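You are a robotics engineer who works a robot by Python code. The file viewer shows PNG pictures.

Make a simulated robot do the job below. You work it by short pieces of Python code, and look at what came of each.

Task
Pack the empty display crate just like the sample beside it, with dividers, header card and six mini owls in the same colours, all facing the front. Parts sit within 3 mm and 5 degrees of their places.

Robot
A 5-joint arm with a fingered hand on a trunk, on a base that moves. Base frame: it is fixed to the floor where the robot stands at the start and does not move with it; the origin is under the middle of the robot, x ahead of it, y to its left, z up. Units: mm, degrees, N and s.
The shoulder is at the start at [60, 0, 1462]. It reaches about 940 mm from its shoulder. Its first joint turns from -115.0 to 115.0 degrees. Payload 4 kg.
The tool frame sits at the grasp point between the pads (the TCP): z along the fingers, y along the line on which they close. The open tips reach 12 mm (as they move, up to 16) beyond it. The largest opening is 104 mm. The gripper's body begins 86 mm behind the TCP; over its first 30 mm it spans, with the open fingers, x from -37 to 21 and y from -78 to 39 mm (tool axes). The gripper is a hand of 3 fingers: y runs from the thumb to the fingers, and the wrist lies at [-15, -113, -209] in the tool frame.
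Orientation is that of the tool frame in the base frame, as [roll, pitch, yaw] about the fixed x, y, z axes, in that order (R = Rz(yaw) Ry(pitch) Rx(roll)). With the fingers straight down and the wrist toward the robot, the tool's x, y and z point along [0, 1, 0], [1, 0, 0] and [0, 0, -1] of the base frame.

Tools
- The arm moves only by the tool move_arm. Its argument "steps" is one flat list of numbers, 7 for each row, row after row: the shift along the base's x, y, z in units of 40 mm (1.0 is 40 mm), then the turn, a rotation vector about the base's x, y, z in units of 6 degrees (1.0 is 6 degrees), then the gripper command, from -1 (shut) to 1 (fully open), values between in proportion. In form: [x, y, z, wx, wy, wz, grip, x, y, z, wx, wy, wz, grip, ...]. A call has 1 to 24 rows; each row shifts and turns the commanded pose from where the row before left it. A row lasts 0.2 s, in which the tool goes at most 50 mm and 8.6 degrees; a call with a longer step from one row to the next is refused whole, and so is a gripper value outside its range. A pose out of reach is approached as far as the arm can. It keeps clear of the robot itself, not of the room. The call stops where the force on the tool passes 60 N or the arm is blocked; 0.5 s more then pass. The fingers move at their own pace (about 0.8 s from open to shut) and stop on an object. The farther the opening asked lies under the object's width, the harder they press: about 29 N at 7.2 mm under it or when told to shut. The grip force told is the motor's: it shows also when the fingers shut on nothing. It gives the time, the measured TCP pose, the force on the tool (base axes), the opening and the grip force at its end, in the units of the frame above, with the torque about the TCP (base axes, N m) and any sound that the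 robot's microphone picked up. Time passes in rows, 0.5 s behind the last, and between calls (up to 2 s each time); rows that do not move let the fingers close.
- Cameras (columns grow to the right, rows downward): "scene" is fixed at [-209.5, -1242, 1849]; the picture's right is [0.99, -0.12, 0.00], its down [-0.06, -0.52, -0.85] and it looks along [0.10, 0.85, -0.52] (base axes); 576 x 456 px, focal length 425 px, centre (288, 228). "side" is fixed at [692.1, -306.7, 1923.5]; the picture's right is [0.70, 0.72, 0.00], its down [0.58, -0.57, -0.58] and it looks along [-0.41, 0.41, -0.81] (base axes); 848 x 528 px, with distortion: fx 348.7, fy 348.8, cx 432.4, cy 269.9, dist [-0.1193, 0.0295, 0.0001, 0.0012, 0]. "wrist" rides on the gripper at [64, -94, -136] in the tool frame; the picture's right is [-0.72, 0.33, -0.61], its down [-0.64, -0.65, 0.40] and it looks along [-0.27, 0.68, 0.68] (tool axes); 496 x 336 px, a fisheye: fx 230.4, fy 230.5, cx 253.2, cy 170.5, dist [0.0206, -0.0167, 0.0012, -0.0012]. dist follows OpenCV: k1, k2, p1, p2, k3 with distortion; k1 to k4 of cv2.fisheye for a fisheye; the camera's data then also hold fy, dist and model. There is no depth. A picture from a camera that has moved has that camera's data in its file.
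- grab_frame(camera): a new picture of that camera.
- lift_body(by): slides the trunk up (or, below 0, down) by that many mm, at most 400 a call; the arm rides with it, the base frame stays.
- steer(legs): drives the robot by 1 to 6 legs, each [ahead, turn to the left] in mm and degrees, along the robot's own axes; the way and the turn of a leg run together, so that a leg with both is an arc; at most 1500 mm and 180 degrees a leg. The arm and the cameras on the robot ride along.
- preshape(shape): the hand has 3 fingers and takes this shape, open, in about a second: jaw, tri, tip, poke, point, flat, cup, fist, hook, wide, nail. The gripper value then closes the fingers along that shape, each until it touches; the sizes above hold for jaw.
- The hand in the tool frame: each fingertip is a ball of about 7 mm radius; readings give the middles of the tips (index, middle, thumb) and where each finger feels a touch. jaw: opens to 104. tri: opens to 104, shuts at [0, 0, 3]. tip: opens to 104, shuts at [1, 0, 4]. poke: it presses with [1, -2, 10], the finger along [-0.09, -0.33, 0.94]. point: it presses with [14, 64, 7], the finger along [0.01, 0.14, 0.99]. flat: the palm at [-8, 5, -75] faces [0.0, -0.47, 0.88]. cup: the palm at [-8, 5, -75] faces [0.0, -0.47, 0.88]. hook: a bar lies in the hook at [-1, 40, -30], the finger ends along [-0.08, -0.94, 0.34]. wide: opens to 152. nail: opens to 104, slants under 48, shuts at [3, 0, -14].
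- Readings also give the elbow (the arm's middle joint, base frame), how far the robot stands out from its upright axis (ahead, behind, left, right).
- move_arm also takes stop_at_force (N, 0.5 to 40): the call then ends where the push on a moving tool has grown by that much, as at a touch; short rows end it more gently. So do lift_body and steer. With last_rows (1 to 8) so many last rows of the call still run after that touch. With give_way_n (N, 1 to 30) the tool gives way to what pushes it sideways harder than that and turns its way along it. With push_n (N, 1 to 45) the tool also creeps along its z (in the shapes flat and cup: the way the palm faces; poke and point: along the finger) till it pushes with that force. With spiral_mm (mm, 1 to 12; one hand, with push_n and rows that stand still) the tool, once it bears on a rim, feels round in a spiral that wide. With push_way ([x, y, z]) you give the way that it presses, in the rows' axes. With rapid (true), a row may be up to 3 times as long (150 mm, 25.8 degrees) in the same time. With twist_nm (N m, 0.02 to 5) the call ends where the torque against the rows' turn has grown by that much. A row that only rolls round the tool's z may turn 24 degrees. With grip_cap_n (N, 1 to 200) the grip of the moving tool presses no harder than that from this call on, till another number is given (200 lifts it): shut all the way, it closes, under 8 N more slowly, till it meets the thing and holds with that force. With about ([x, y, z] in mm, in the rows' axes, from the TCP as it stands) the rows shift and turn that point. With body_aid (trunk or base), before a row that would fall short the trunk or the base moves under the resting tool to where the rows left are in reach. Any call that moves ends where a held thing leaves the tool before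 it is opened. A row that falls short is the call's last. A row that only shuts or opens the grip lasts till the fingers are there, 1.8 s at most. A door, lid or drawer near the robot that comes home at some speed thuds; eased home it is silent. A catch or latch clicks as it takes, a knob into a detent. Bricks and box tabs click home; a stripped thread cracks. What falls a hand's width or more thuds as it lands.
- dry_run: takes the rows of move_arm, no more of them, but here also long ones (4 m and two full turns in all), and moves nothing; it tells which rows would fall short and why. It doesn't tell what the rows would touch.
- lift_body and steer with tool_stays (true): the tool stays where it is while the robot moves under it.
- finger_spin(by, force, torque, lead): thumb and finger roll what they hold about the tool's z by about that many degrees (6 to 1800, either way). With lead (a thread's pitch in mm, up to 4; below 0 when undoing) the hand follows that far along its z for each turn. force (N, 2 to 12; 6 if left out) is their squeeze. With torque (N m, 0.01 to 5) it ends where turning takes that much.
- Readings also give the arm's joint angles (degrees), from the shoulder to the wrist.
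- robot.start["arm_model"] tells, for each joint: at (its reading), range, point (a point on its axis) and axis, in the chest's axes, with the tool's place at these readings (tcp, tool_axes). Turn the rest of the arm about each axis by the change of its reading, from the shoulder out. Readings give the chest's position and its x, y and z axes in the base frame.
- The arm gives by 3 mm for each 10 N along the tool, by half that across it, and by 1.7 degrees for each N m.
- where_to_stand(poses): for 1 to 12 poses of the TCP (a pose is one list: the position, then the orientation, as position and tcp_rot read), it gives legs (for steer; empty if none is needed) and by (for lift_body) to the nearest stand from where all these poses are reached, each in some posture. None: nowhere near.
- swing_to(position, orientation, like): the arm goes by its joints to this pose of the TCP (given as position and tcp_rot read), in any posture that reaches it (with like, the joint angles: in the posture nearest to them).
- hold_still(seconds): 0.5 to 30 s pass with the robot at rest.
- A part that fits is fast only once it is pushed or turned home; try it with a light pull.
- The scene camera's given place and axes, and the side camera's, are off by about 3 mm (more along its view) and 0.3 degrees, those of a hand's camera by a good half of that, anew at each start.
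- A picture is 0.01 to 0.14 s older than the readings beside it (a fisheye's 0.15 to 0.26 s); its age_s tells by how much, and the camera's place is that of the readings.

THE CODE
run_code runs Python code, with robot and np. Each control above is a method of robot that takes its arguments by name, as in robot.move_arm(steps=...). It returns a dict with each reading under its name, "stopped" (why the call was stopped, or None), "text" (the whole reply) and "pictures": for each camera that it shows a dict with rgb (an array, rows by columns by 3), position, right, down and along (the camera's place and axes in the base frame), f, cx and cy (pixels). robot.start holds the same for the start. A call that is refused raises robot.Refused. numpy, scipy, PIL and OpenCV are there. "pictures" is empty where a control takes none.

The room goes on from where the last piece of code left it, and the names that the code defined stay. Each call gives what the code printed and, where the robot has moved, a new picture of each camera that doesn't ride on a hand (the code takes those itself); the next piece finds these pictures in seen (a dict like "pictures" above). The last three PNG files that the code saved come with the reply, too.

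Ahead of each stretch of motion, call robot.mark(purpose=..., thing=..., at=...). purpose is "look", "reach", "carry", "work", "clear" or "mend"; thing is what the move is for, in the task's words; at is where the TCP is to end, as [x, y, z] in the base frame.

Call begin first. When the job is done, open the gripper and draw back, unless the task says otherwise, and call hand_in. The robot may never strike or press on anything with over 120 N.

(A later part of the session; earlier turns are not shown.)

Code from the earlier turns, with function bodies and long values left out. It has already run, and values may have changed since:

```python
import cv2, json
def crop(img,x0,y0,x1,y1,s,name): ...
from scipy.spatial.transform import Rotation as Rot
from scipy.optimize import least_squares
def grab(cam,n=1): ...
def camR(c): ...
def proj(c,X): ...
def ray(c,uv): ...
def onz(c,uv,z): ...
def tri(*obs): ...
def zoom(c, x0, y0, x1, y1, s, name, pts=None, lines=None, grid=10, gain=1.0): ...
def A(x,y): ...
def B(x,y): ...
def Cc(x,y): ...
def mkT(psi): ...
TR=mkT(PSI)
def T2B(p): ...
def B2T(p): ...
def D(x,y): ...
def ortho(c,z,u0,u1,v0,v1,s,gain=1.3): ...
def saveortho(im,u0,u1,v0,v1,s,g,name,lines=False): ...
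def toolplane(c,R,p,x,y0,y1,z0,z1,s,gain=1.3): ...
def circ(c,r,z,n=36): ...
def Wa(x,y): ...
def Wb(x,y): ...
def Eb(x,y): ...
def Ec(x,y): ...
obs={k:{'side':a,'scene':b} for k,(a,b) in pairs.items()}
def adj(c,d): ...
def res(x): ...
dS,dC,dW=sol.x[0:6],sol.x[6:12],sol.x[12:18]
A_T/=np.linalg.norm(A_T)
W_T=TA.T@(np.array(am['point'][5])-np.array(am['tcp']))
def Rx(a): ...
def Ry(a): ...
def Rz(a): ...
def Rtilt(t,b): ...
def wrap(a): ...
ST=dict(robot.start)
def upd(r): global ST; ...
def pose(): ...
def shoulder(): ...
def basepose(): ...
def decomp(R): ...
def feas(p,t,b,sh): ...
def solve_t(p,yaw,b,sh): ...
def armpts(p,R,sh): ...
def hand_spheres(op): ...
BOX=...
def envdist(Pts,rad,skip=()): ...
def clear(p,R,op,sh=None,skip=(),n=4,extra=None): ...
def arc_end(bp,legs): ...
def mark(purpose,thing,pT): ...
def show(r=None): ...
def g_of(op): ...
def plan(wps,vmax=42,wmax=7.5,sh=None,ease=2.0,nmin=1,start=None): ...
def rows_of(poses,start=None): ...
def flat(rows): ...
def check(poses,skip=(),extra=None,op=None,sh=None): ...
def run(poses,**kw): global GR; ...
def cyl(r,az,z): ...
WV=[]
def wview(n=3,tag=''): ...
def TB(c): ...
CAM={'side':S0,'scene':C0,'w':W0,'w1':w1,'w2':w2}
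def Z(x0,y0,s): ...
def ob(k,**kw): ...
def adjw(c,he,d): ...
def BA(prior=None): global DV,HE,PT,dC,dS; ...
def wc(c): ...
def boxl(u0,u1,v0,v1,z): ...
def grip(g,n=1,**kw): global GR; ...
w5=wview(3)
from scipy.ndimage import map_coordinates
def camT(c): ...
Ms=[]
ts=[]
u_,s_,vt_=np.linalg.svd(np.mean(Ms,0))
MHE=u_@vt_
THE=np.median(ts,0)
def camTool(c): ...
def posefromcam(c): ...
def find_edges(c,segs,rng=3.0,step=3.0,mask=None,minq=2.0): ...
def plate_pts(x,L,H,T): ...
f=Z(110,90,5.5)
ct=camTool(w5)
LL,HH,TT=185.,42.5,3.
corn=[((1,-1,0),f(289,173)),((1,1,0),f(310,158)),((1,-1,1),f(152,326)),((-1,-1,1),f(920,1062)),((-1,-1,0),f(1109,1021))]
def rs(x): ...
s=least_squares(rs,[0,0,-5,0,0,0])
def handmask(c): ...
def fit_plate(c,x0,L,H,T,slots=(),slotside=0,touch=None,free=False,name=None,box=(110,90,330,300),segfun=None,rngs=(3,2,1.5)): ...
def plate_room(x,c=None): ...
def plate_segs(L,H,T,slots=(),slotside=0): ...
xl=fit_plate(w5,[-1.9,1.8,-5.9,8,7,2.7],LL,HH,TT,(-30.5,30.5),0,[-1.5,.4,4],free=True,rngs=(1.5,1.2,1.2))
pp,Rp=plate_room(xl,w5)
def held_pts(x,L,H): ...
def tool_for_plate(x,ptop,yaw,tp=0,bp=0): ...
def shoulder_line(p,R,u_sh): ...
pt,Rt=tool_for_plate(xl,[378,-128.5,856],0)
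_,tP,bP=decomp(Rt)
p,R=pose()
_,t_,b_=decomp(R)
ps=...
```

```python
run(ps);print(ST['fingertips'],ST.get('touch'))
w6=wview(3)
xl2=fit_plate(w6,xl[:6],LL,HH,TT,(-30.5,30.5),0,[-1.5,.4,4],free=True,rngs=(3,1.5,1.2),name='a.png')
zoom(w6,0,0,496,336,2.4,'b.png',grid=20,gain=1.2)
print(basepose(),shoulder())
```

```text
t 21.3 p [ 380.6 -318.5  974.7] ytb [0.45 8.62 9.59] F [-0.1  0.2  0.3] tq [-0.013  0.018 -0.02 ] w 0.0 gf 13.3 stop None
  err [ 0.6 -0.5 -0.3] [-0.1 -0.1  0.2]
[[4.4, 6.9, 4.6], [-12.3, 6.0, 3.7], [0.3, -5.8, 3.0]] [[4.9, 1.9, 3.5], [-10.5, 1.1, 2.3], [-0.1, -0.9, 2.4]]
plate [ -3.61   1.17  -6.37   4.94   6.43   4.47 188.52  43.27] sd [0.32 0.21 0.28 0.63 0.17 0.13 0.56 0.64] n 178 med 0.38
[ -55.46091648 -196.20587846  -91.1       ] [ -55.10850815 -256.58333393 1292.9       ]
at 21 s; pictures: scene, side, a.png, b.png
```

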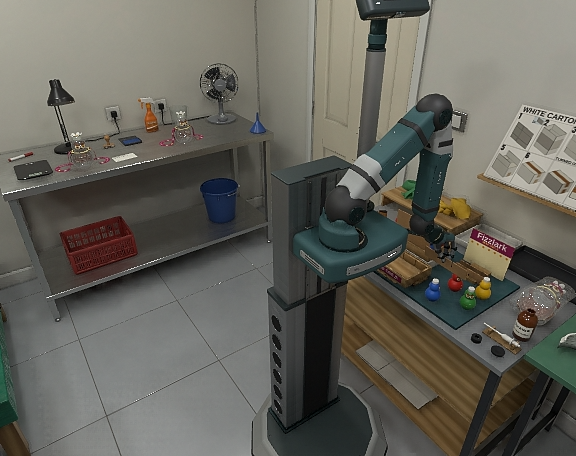

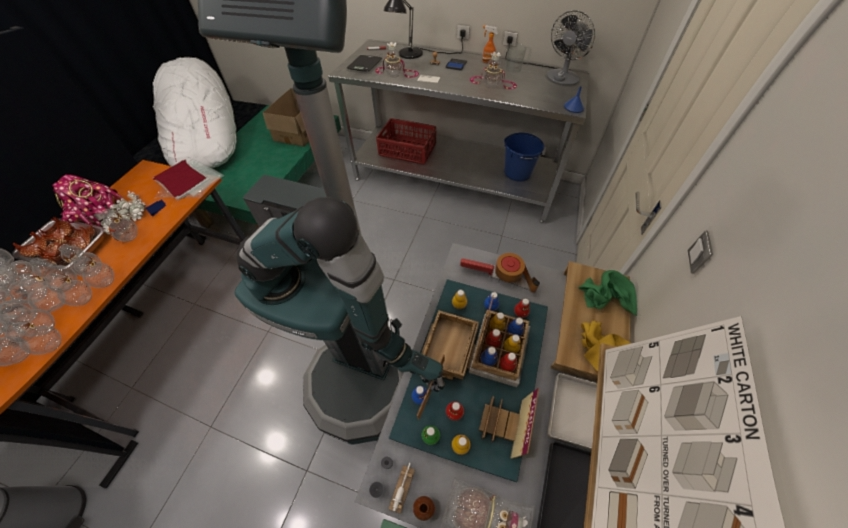

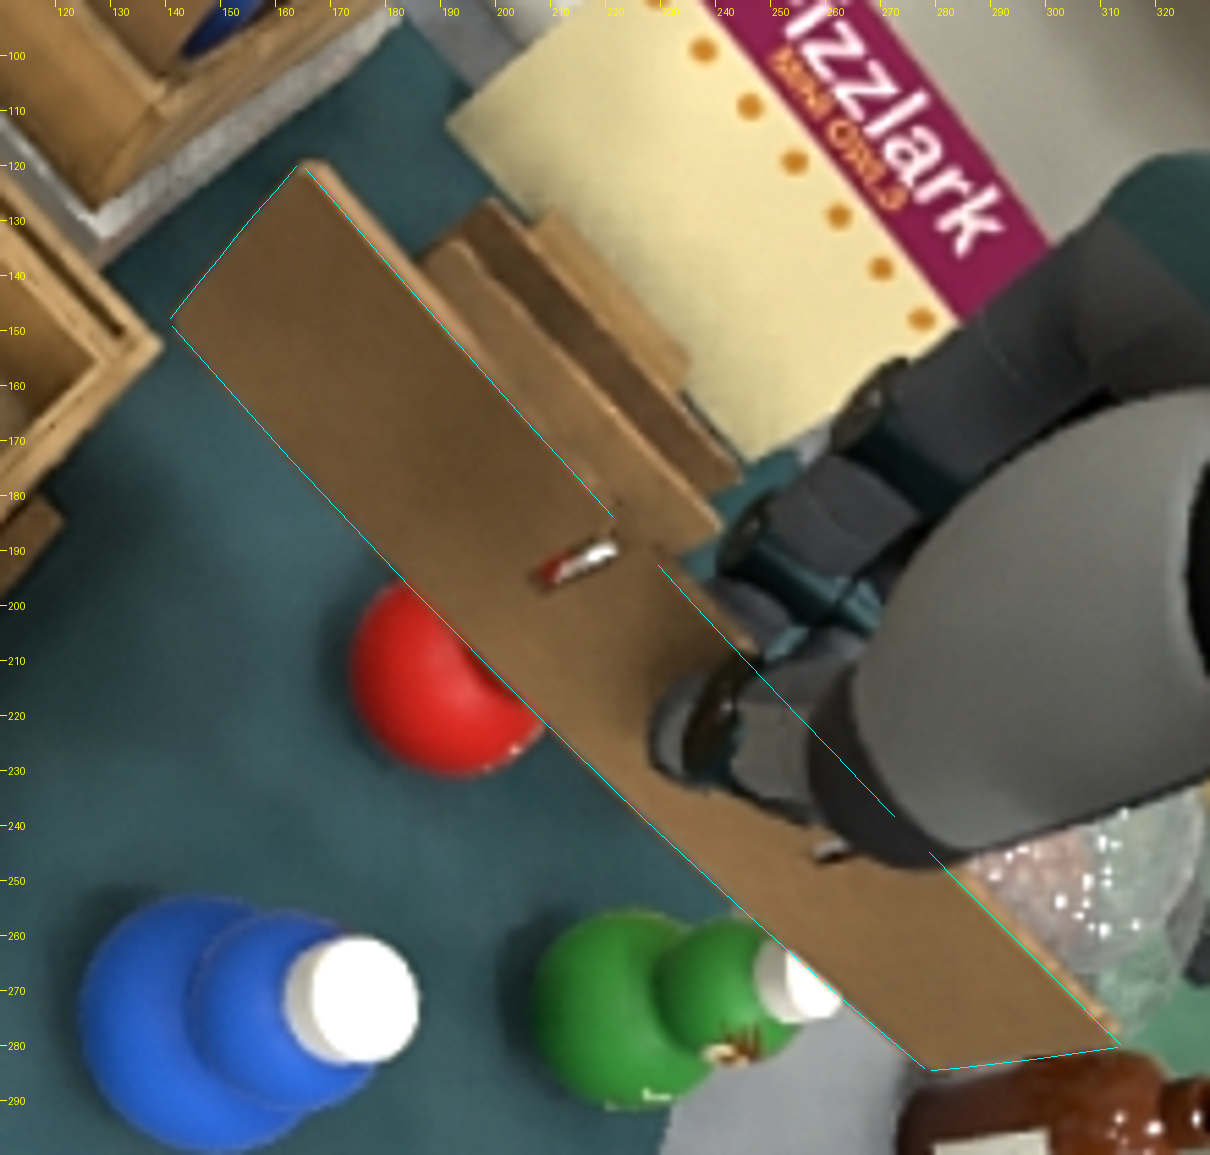

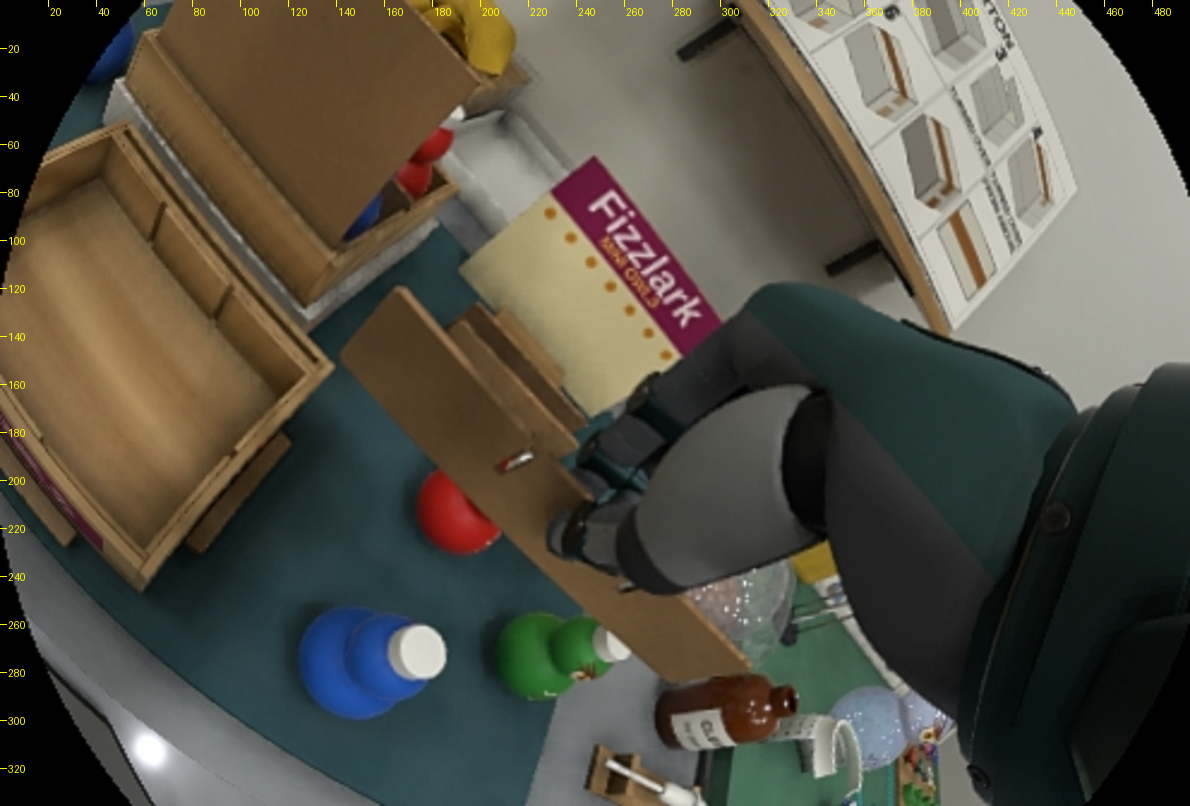

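```python
S3=grab('side',4)
def plate_lines(x,c=None,T=3):
    pp,Rp=plate_room(x,c);L,H=x[6],x[7]
    F=lambda s,n,h: T2B(pp+Rp@np.array([s,n,h]))
    return [[F(L/2,0,0),F(-L/2,0,0),F(-L/2,0,H),F(L/2,0,H),F(L/2,0,0)]]
for x in(xl,xl2):
    pp,Rp=plate_room(x,w6);print(pp.round(1),np.round(decomp(Rp),2))
zoom(adj(S3,dS),400,345,470,425,12,'a.png',gain=1.8)
zoom(adj(S3,dS),400,345,470,425,12,'b.png',gain=1.8,lines=plate_lines(xl2,w6))
w6b=wview(3)
xl3=fit_plate(w6b,xl2[:6],LL,HH,TT,(-30.5,30.5),0,[-1.5,.4,4],free=True,rngs=(3,1.5,1.2))
zoom(w6,0,40,150,260,5.5,'c.png',gain=1.6)
```

```text
[ 380.2 -319.9  982.4] [-2.13  0.15  0.04]
[ 379.2 -320.   982.8] [-4.34  1.62  5.  ]
plate [ -3.6    1.28  -6.22   5.59   6.41   4.47 188.55  42.62] sd [0.32 0.2  0.27 0.54 0.17 0.13 0.56 0.53] n 178 med 0.38
at 21 s; pictures: a.png, b.png, c.png
```

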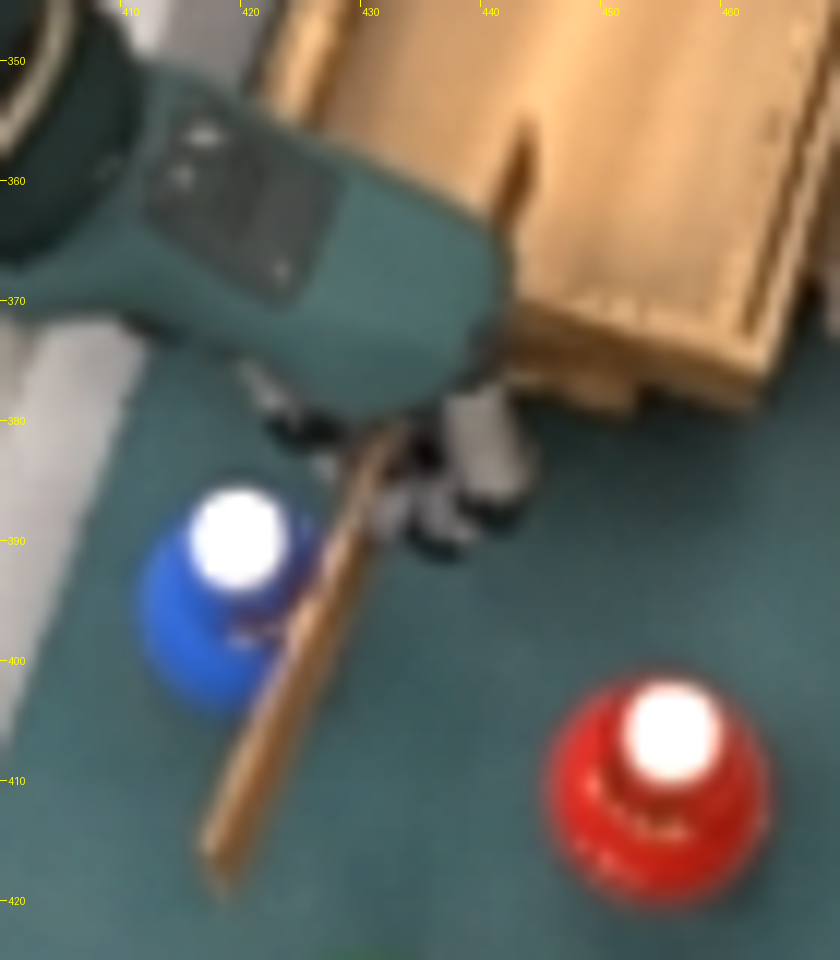

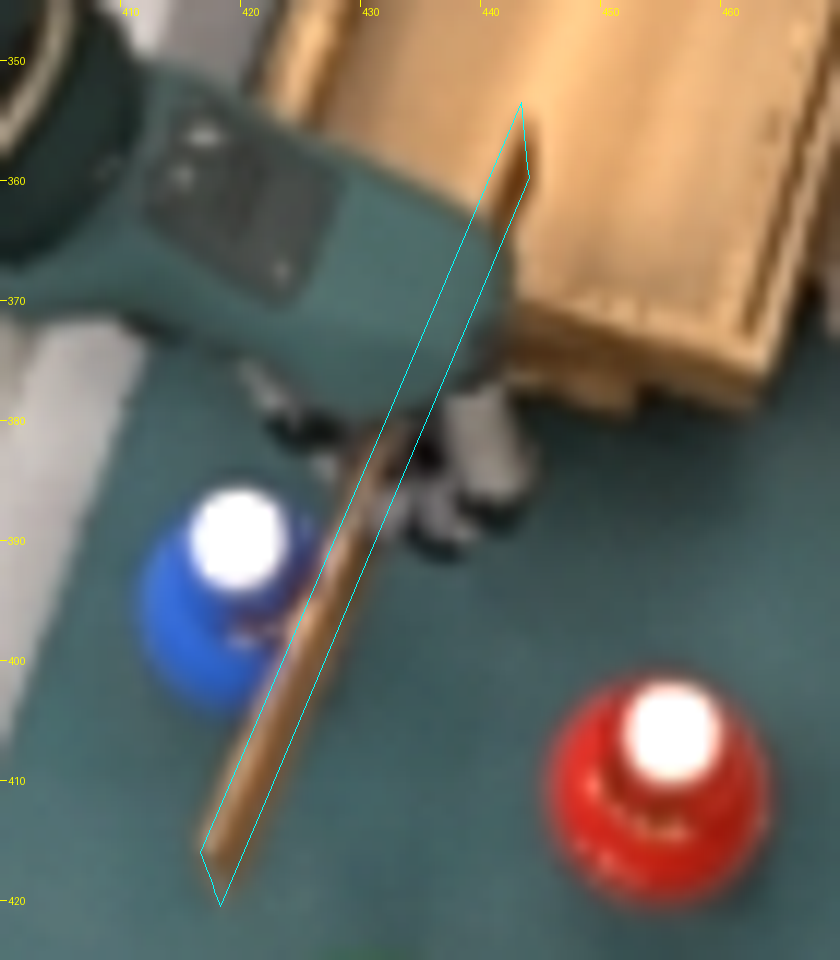

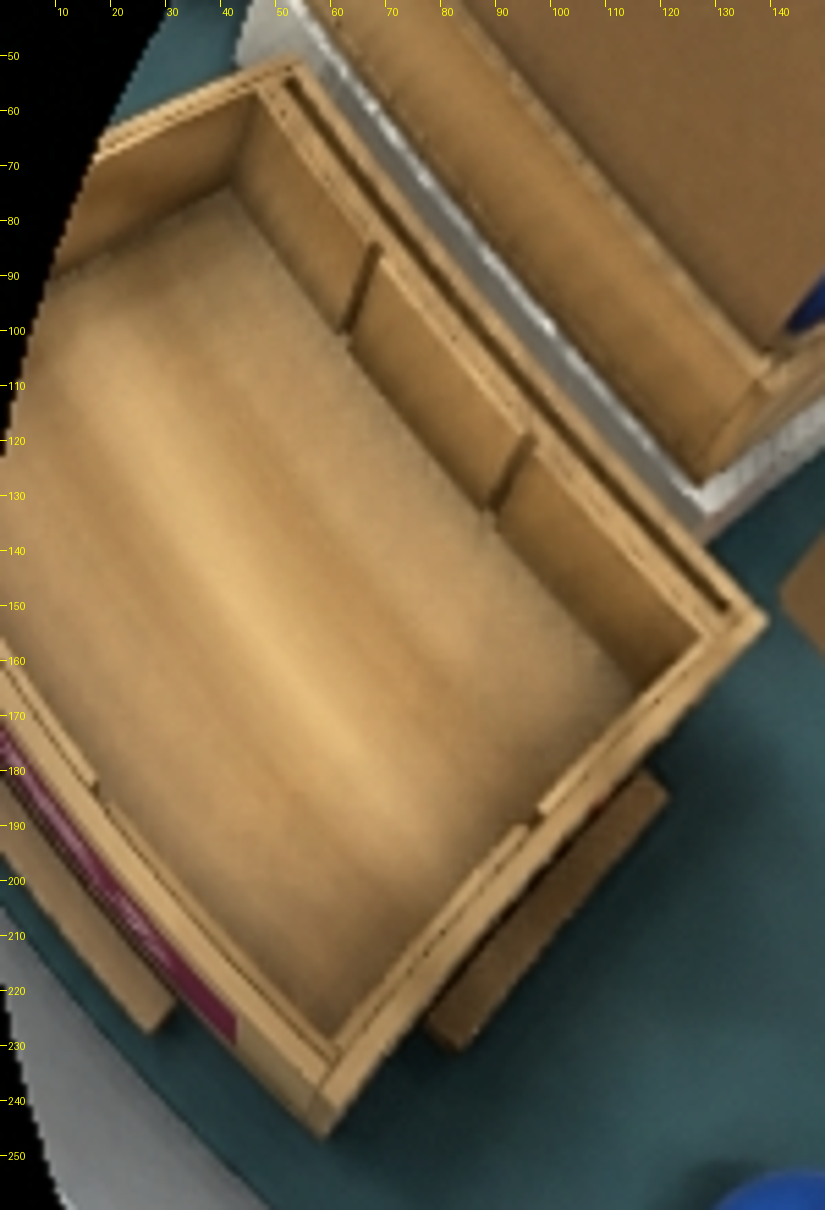

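```python
xl=xl3.copy()
pt,Rt=tool_for_plate(xl,[378,-128.5,856],0);vs=shoulder_line(pt,Rt,-53);print(pt,decomp(Rt),vs)
d=vs-shoulder()[1];print(d)
p,R=pose();print(clear(p+[3,d,0],R,0,extra=held_pts(xl,LL,HH)))
r=upd(robot.steer(legs=[[-d,0]]));show();print(basepose(),shoulder(),ST['fingertips'],ST.get('touch'))
w7=wview(4)
xl4=fit_plate(w7,xl[:6],LL,HH,TT,(-30.5,30.5),0,[-1.5,.4,4],free=True,rngs=(3,1.5,1.2),name='a.png')
zoom(w7,0,0,496,336,2.4,'b.png',grid=20,gain=1.2)
```

```text
[ 377.10383665 -125.70697972  849.31589181] (np.float64(4.786764904639465), np.float64(6.642658134869028), np.float64(5.32561686892855)) -111.79723958601932
144.7860943415222
[(61.6, 'shdr', 'finger'), (61.8, 'blueR', 'held'), (85.8, 'sample', 'held'), (86.8, 'crR', 'held')]
t 23.0 p [ 383.5 -170.9  976.4] ytb [0.45 8.82 9.39] F [ 0.3 -0.1  0.3] tq [-0.058  0.019 -0.03 ] w 0.0 gf 14.2 stop None
[-53.02030397 -50.43399019 -91.1       ] [ -52.14041127 -109.8798791  1293.354     ] [[6.6, 6.2, 4.2], [-11.2, 6.8, 3.4], [0.3, -5.8, 3.0]] [[5.8, 2.8, 2.5], [-11.7, 0.7, 3.2], [0.0, -1.7, 3.3]]
plate [ -3.2    1.47  -5.87   6.45   7.12   2.45 188.09  41.8 ] sd [0.36 0.19 0.28 0.56 0.22 0.18 0.59 0.54] n 176 med 0.35
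at 23 s; pictures: scene, side, a.png, b.png
```

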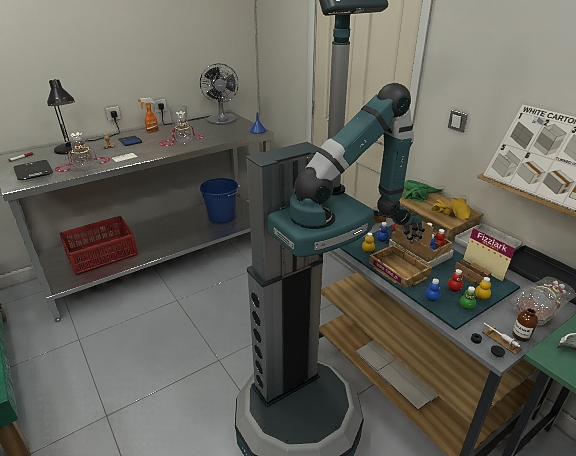

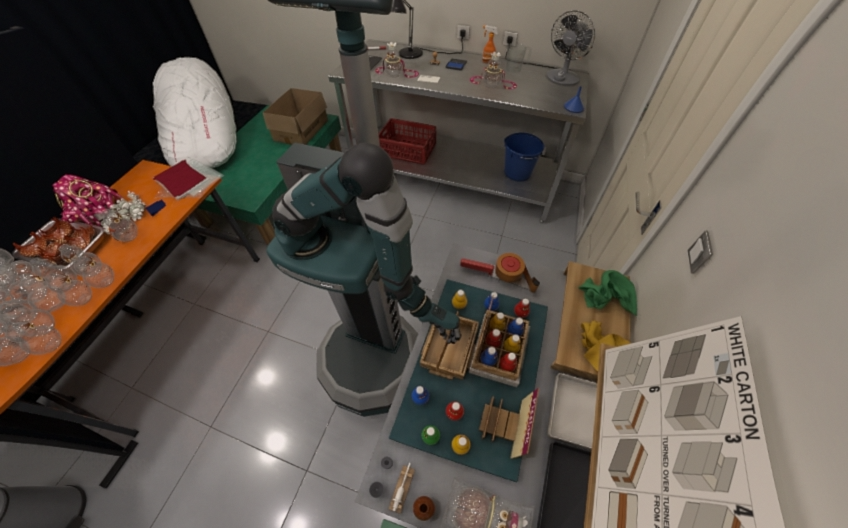

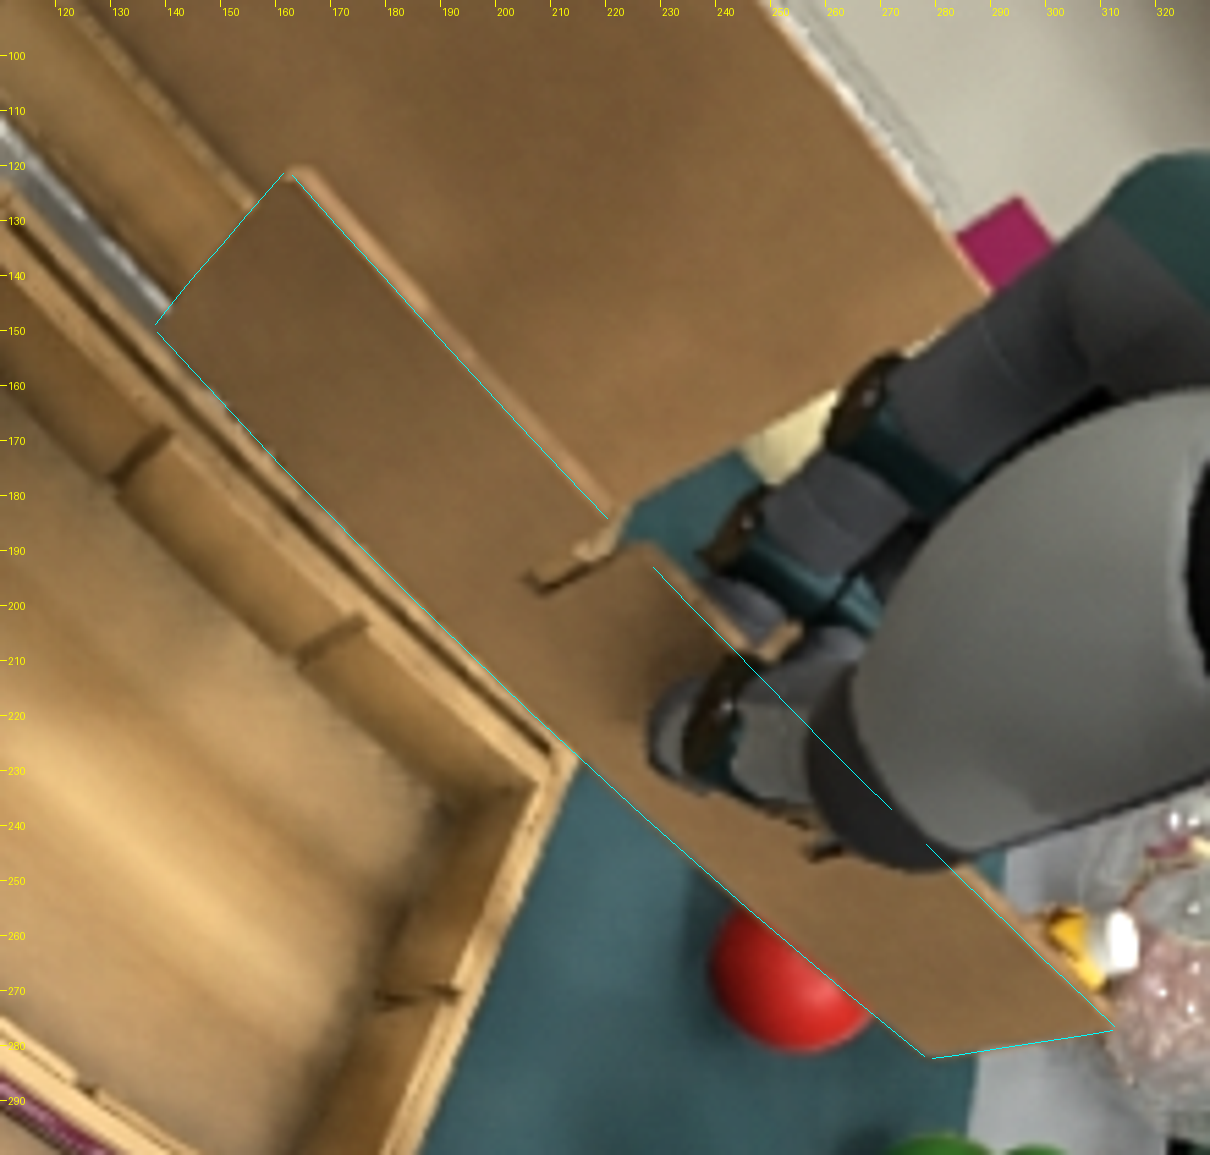

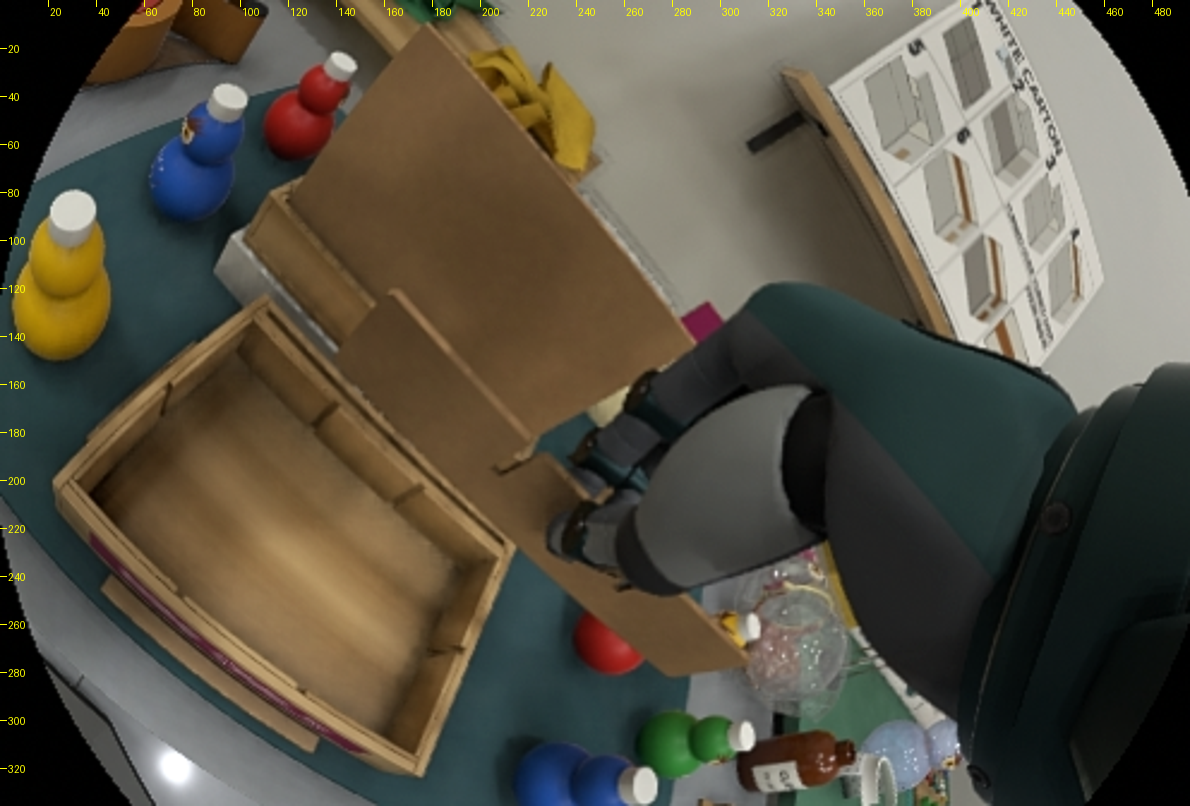

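```python
zoom(w7,15,115,135,245,9,'a.png',gain=1.6)
zoom(w7,100,200,225,330,9,'b.png',gain=1.6)
zoom(w6,45,135,145,255,10,'c.png',gain=1.6)
```

```text
at 23 s; pictures: a.png, b.png, c.png
```

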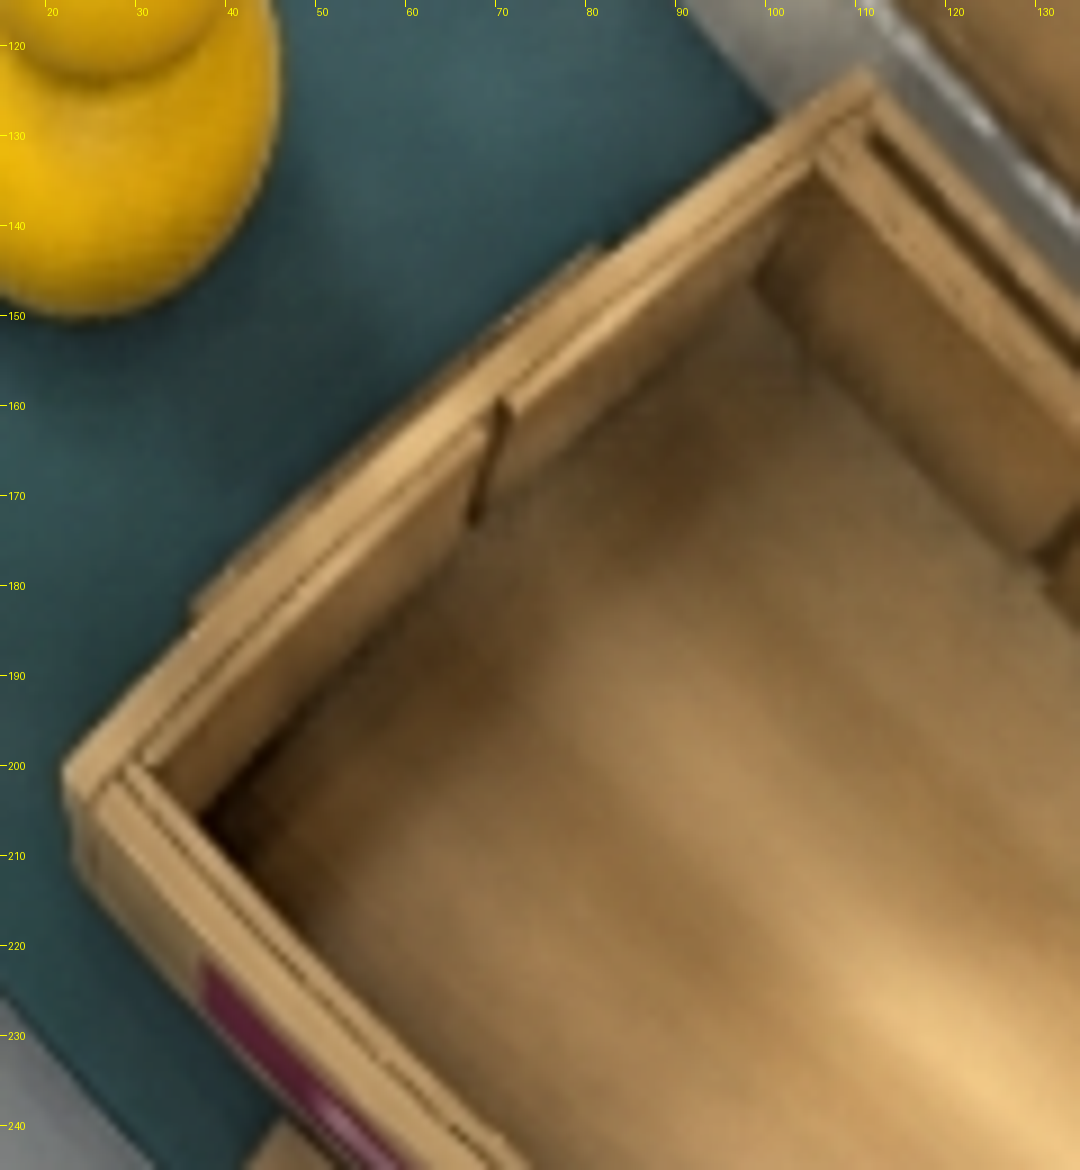

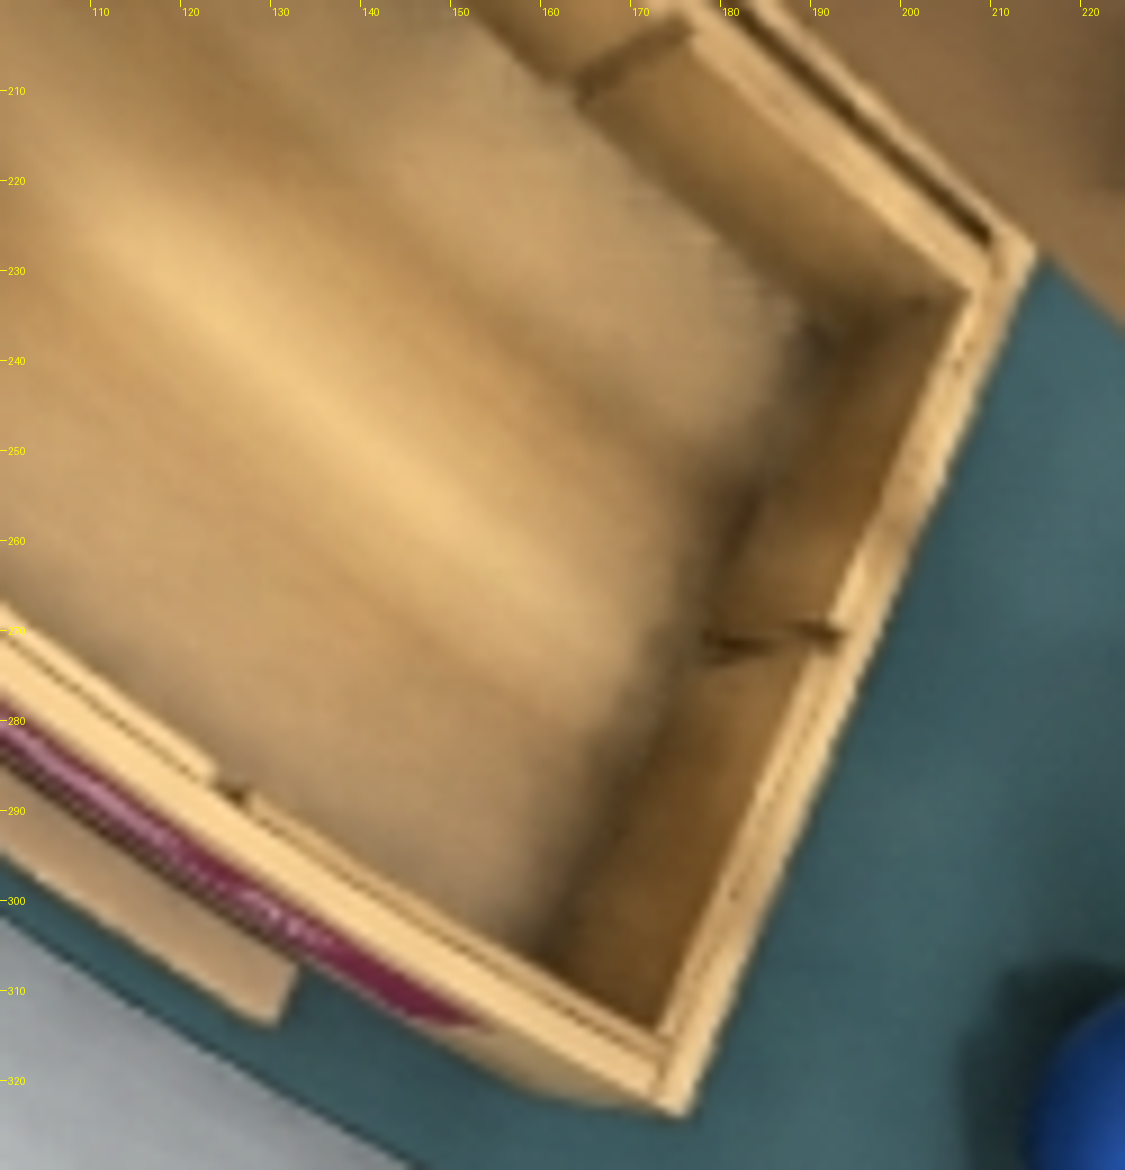

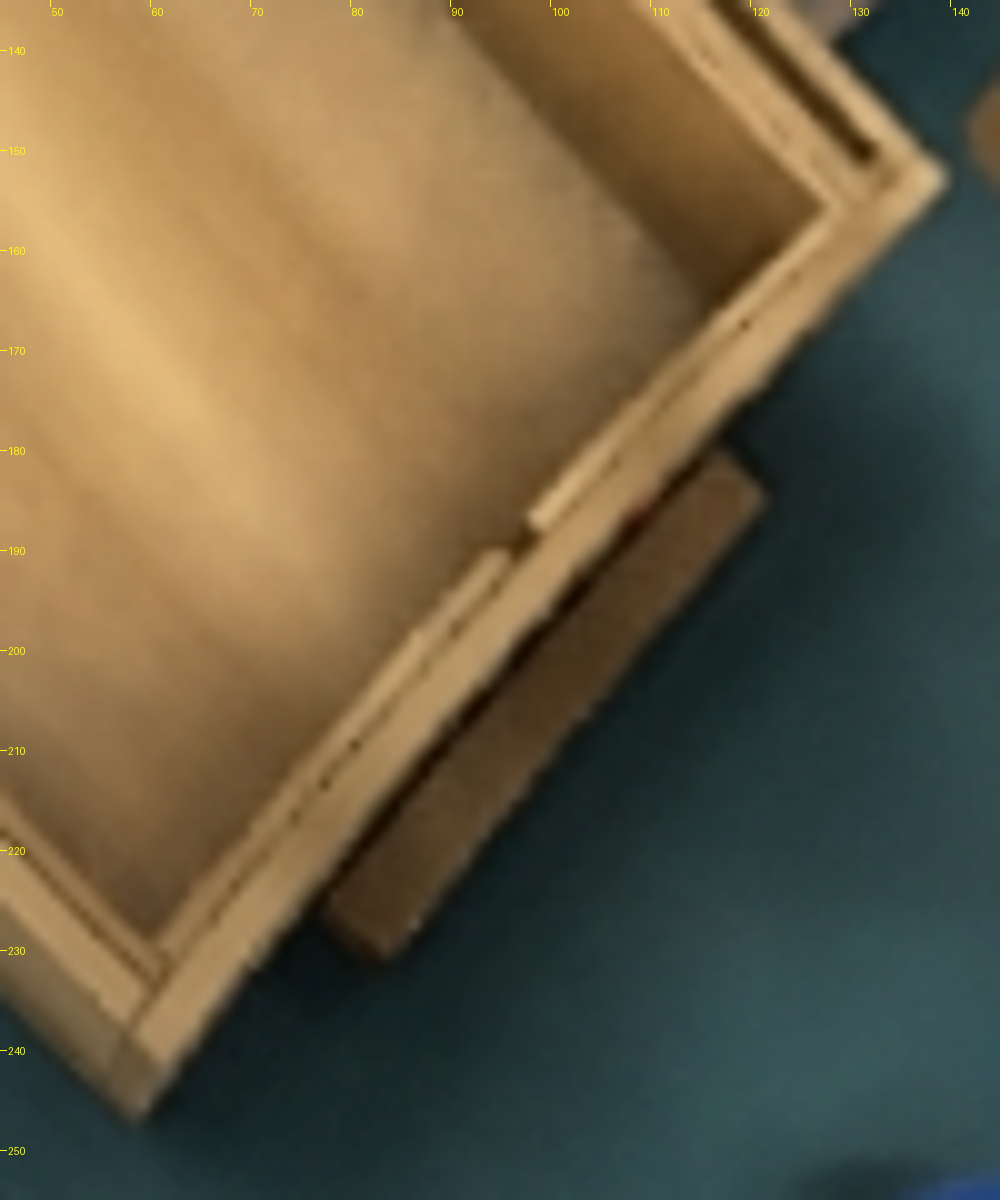

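```python
CAM['w6']=w6;CAM['w7']=w7
fa=Z(15,115,9);fb=Z(100,200,9);fc=Z(45,135,10);fd=Z(0,40,5.5);fe=Z(110,90,5.5)
ob('crate BL',w7=fa(862,66),w6=fd(296,57));ob('crate FL',w7=fa(84,802))
ob('crate BR',w7=fb(1040,250),w6=fc(949,178));ob('crate FR',w7=fb(687,1117),w6=fc(166,1068))
ob('in BL',w7=fa(817,165),w6=fd(255,93));ob('in BR',w7=fb(970,292),w6=fc(830,207),w=Wa(183,568))
ob('in FR',w7=fb(657,1028),w6=fc(150,938),w=Wa(288,862));ob('in FL',w7=fa(157,768))
ob('gR',w7=fb(832,642),w6=fc(523,541),w=Wa(227,700));ob('gL',w7=fa(497,415))
ob('gB2',w7=fe(358,622),w6=fd(532,438),w=Wa(37,566));ob('gB1',w7=fe(163,432),w6=fd(378,245))
ob('gF2',w7=fb(232,790),w6=fd(96,790));ob('slot R',w7=fb(990,240),w6=fc(875,158));ob('slot L',w7=fa(868,138),w6=fd(287,77))
ob('floor BL',w7=fa(757,280),w6=fd(230,190));ob('gB2 floor',w7=fe(298,660),w6=fd(488,515),w=Wa(31,636));ob('gB1 floor',w7=fe(112,480),w6=fd(343,337))
CA=BA()
for k in ['crate FL','crate FR','crate BR','crate BL','in BL','in BR','in FR','gR','gB1','gB2','gF2','slot R','slot L','floor BL','gB2 floor','gB1 floor']: print(k,PT[k].round(1),len(obs[k]))
zr=np.mean([PT[k][2] for k in['in BR','in FR','gR','gB2','crate BR','crate FR']]);print(zr)
for k in('gL','in FL','gR','in BL','in BR','in FR'): print(k,B2T(onz(CA['w7'],obs[k]['w7'],zr)).round(1))
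a=(295,475,-245,-10,5)
saveortho(ortho(CA['w7'],zr,*a,gain=1.6),*a,10,'a.png')
```

```text
[[-0.08  0.5  -0.69 -0.09 -0.23  0.01]
 [-3.71 -1.77  1.83 -0.36 -0.02 -0.13]
 [ 1.74 -1.13 -0.65 -0.18 -0.08  0.05]
 [-0.1   0.02  0.11 -0.   -0.02  0.03]
 [-0.24 -1.34 -0.24 -0.23  0.14 -0.03]
 [ 0.28  1.12  0.13  0.04 -0.03  0.03]
 [ 1.62  0.35  0.05  0.09 -0.07 -0.02]
 [-0.75 -0.23 -0.01 -0.05  0.05 -0.03]] 0.7661510771598316
crate FL [312.5 -32.3 850.1] 3
crate FR [ 312.2 -228.   850.4] 5
crate BR [ 457.9 -227.9  851.3] 5
crate BL [460.7 -28.  847.5] 4
in BL [443.5 -35.4 847.8] 2
in BR [ 442.4 -220.2  849.5] 3
in FR [ 320.5 -219.4  850. ] 3
gR [ 381.  -221.6  850. ] 3
gB1 [442.7 -96.5 851.2] 2
gB2 [ 442.6 -159.7  851.7] 3
gF2 [ 318.  -158.7  851.7] 2
slot R [ 452.6 -219.4  849.9] 2
slot L [450.8 -37.6 851.5] 2
floor BL [445.3 -35.7 813.5] 2
gB2 floor [ 441.7 -159.4  820.2] 3
gB1 floor [444.8 -96.  816.8] 2
850.494011470597
gL [381.5 -34.4 850.5]
in FL [321.4 -36.  850.5]
gR [ 380.5 -221.4  850.5]
in BL [441.6 -36.  850.5]
in BR [ 441.7 -219.5  850.5]
in FR [ 321.  -219.6  850.5]
at 23 s; pictures: a.png
```

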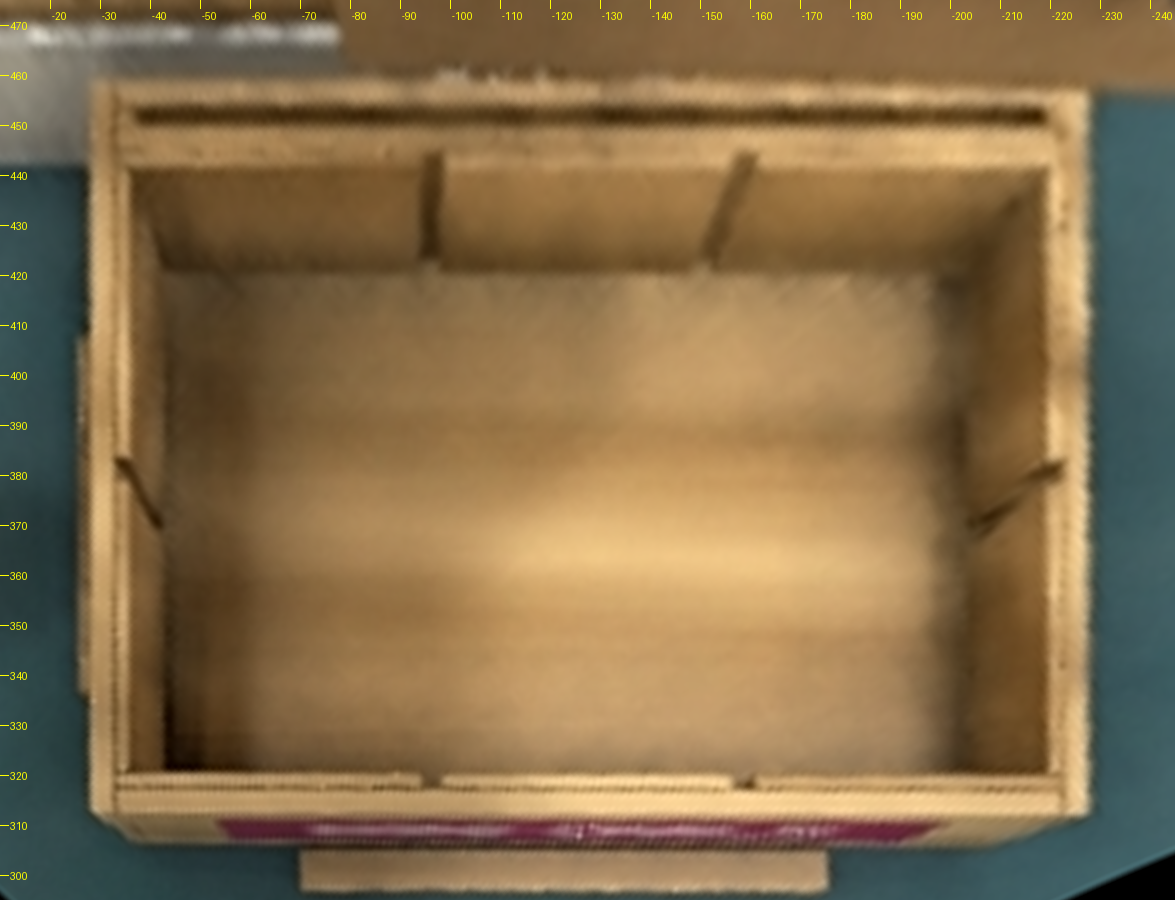

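```python
from scipy.optimize import brentq
ZR=850.5
def place_pose(x,pbot,yaw,sh=None,bp=0):
    "tool pose with the plate's bottom middle at pbot, this yaw; its in-plane tilt is what the arm allows"
    sh=shoulder() if sh is None else sh;Rh=Rot.from_rotvec(np.radians(x[3:6])).as_matrix()
    def mk(tp):
        Rp=Rz(yaw)@Rtilt(tp,bp);R=Rp@Rh.T;return np.array(pbot,float)-Rp@[0,0,x[7]]-R@x[:3],R
    def e(tp):
        p,R=mk(tp);y,t,b=decomp(R);return wrap(feas(p,t,b,sh)[1]-y)
    tp=brentq(e,-20,20);p,R=mk(tp);return p,R,tp
xl=xl4.copy();xl[5]=3.0;xl[4]=6.9;xl[3]=6
pp,R_,tp=place_pose(xl,[381,-127.8,ZR+5.5],-0.15);print(pp,decomp(R_),tp)
_,t_,b_=decomp(R_)
mark('carry','long divider',pp-[0,0,40])
ps=plan([[pp[0],pp[1]-6,pp[2]+35,t_,b_,-1],[*pp,t_,b_,-1]],vmax=22)
check(ps,extra=held_pts(xl,187,42));run(ps);print(ST['fingertips'],ST.get('touch'))
w8=wview(4)
x8=fit_plate(w8,xl[:6],187,42,TT,(-31.3,31.3),0,[-1.5,.4,4],free=True,rngs=(3,1.5,1.2))
zoom(w8,110,110,190,190,12,'a.png',gain=1.6);zoom(w8,235,245,315,325,12,'b.png',gain=1.6)
zoom(w8,0,0,496,336,2.4,'c.png',grid=20,gain=1.2)
pq,Rp=plate_room(x8,w8);print(pq.round(1),np.round(decomp(Rp),2))
```

```text
[ 380.0324482  -126.30599136  891.5128911 ] (np.float64(3.066390049416943), np.float64(5.613839089633717), np.float64(5.885305283741202)) -1.459427185908256
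7 rows; clearance [(-0.1, 'crR', 'held', 6), (4.7, 'crL', 'held', 6), (41.9, 'mat', 'held', 6), (44.0, 'yelL', 'held', 6), (58.1, 'crF', 'tip', 6), (60.5, 'shdr', 'finger', 1)] wrist dist 362
t 24.8 p [ 380.1 -129.3  891.1] ytb [2.88 5.53 5.97] F [ 0.6 -0.6  0.2] tq [ 0.005  0.009 -0.02 ] w 0.0 gf 14.2 stop None
  err [ 0.  -3.  -0.4] [ 0.09 -0.08 -0.18]
[[6.6, 6.2, 4.2], [-11.2, 6.8, 3.4], [0.3, -5.8, 3.0]] [[6.4, 2.6, 2.9], [-10.8, 0.9, 3.1], [-0.6, -1.2, 3.1]]
plate [ -3.76   1.47  -6.75   6.11   7.     2.64 188.1   42.03] sd [0.36 0.21 0.29 0.66 0.22 0.18 0.59 0.64] n 171 med 0.4
[ 380.4 -131.9  898.8] [ 0.12 -1.7  -0.01]
at 25 s; pictures: scene, side, a.png, b.png, c.png
```

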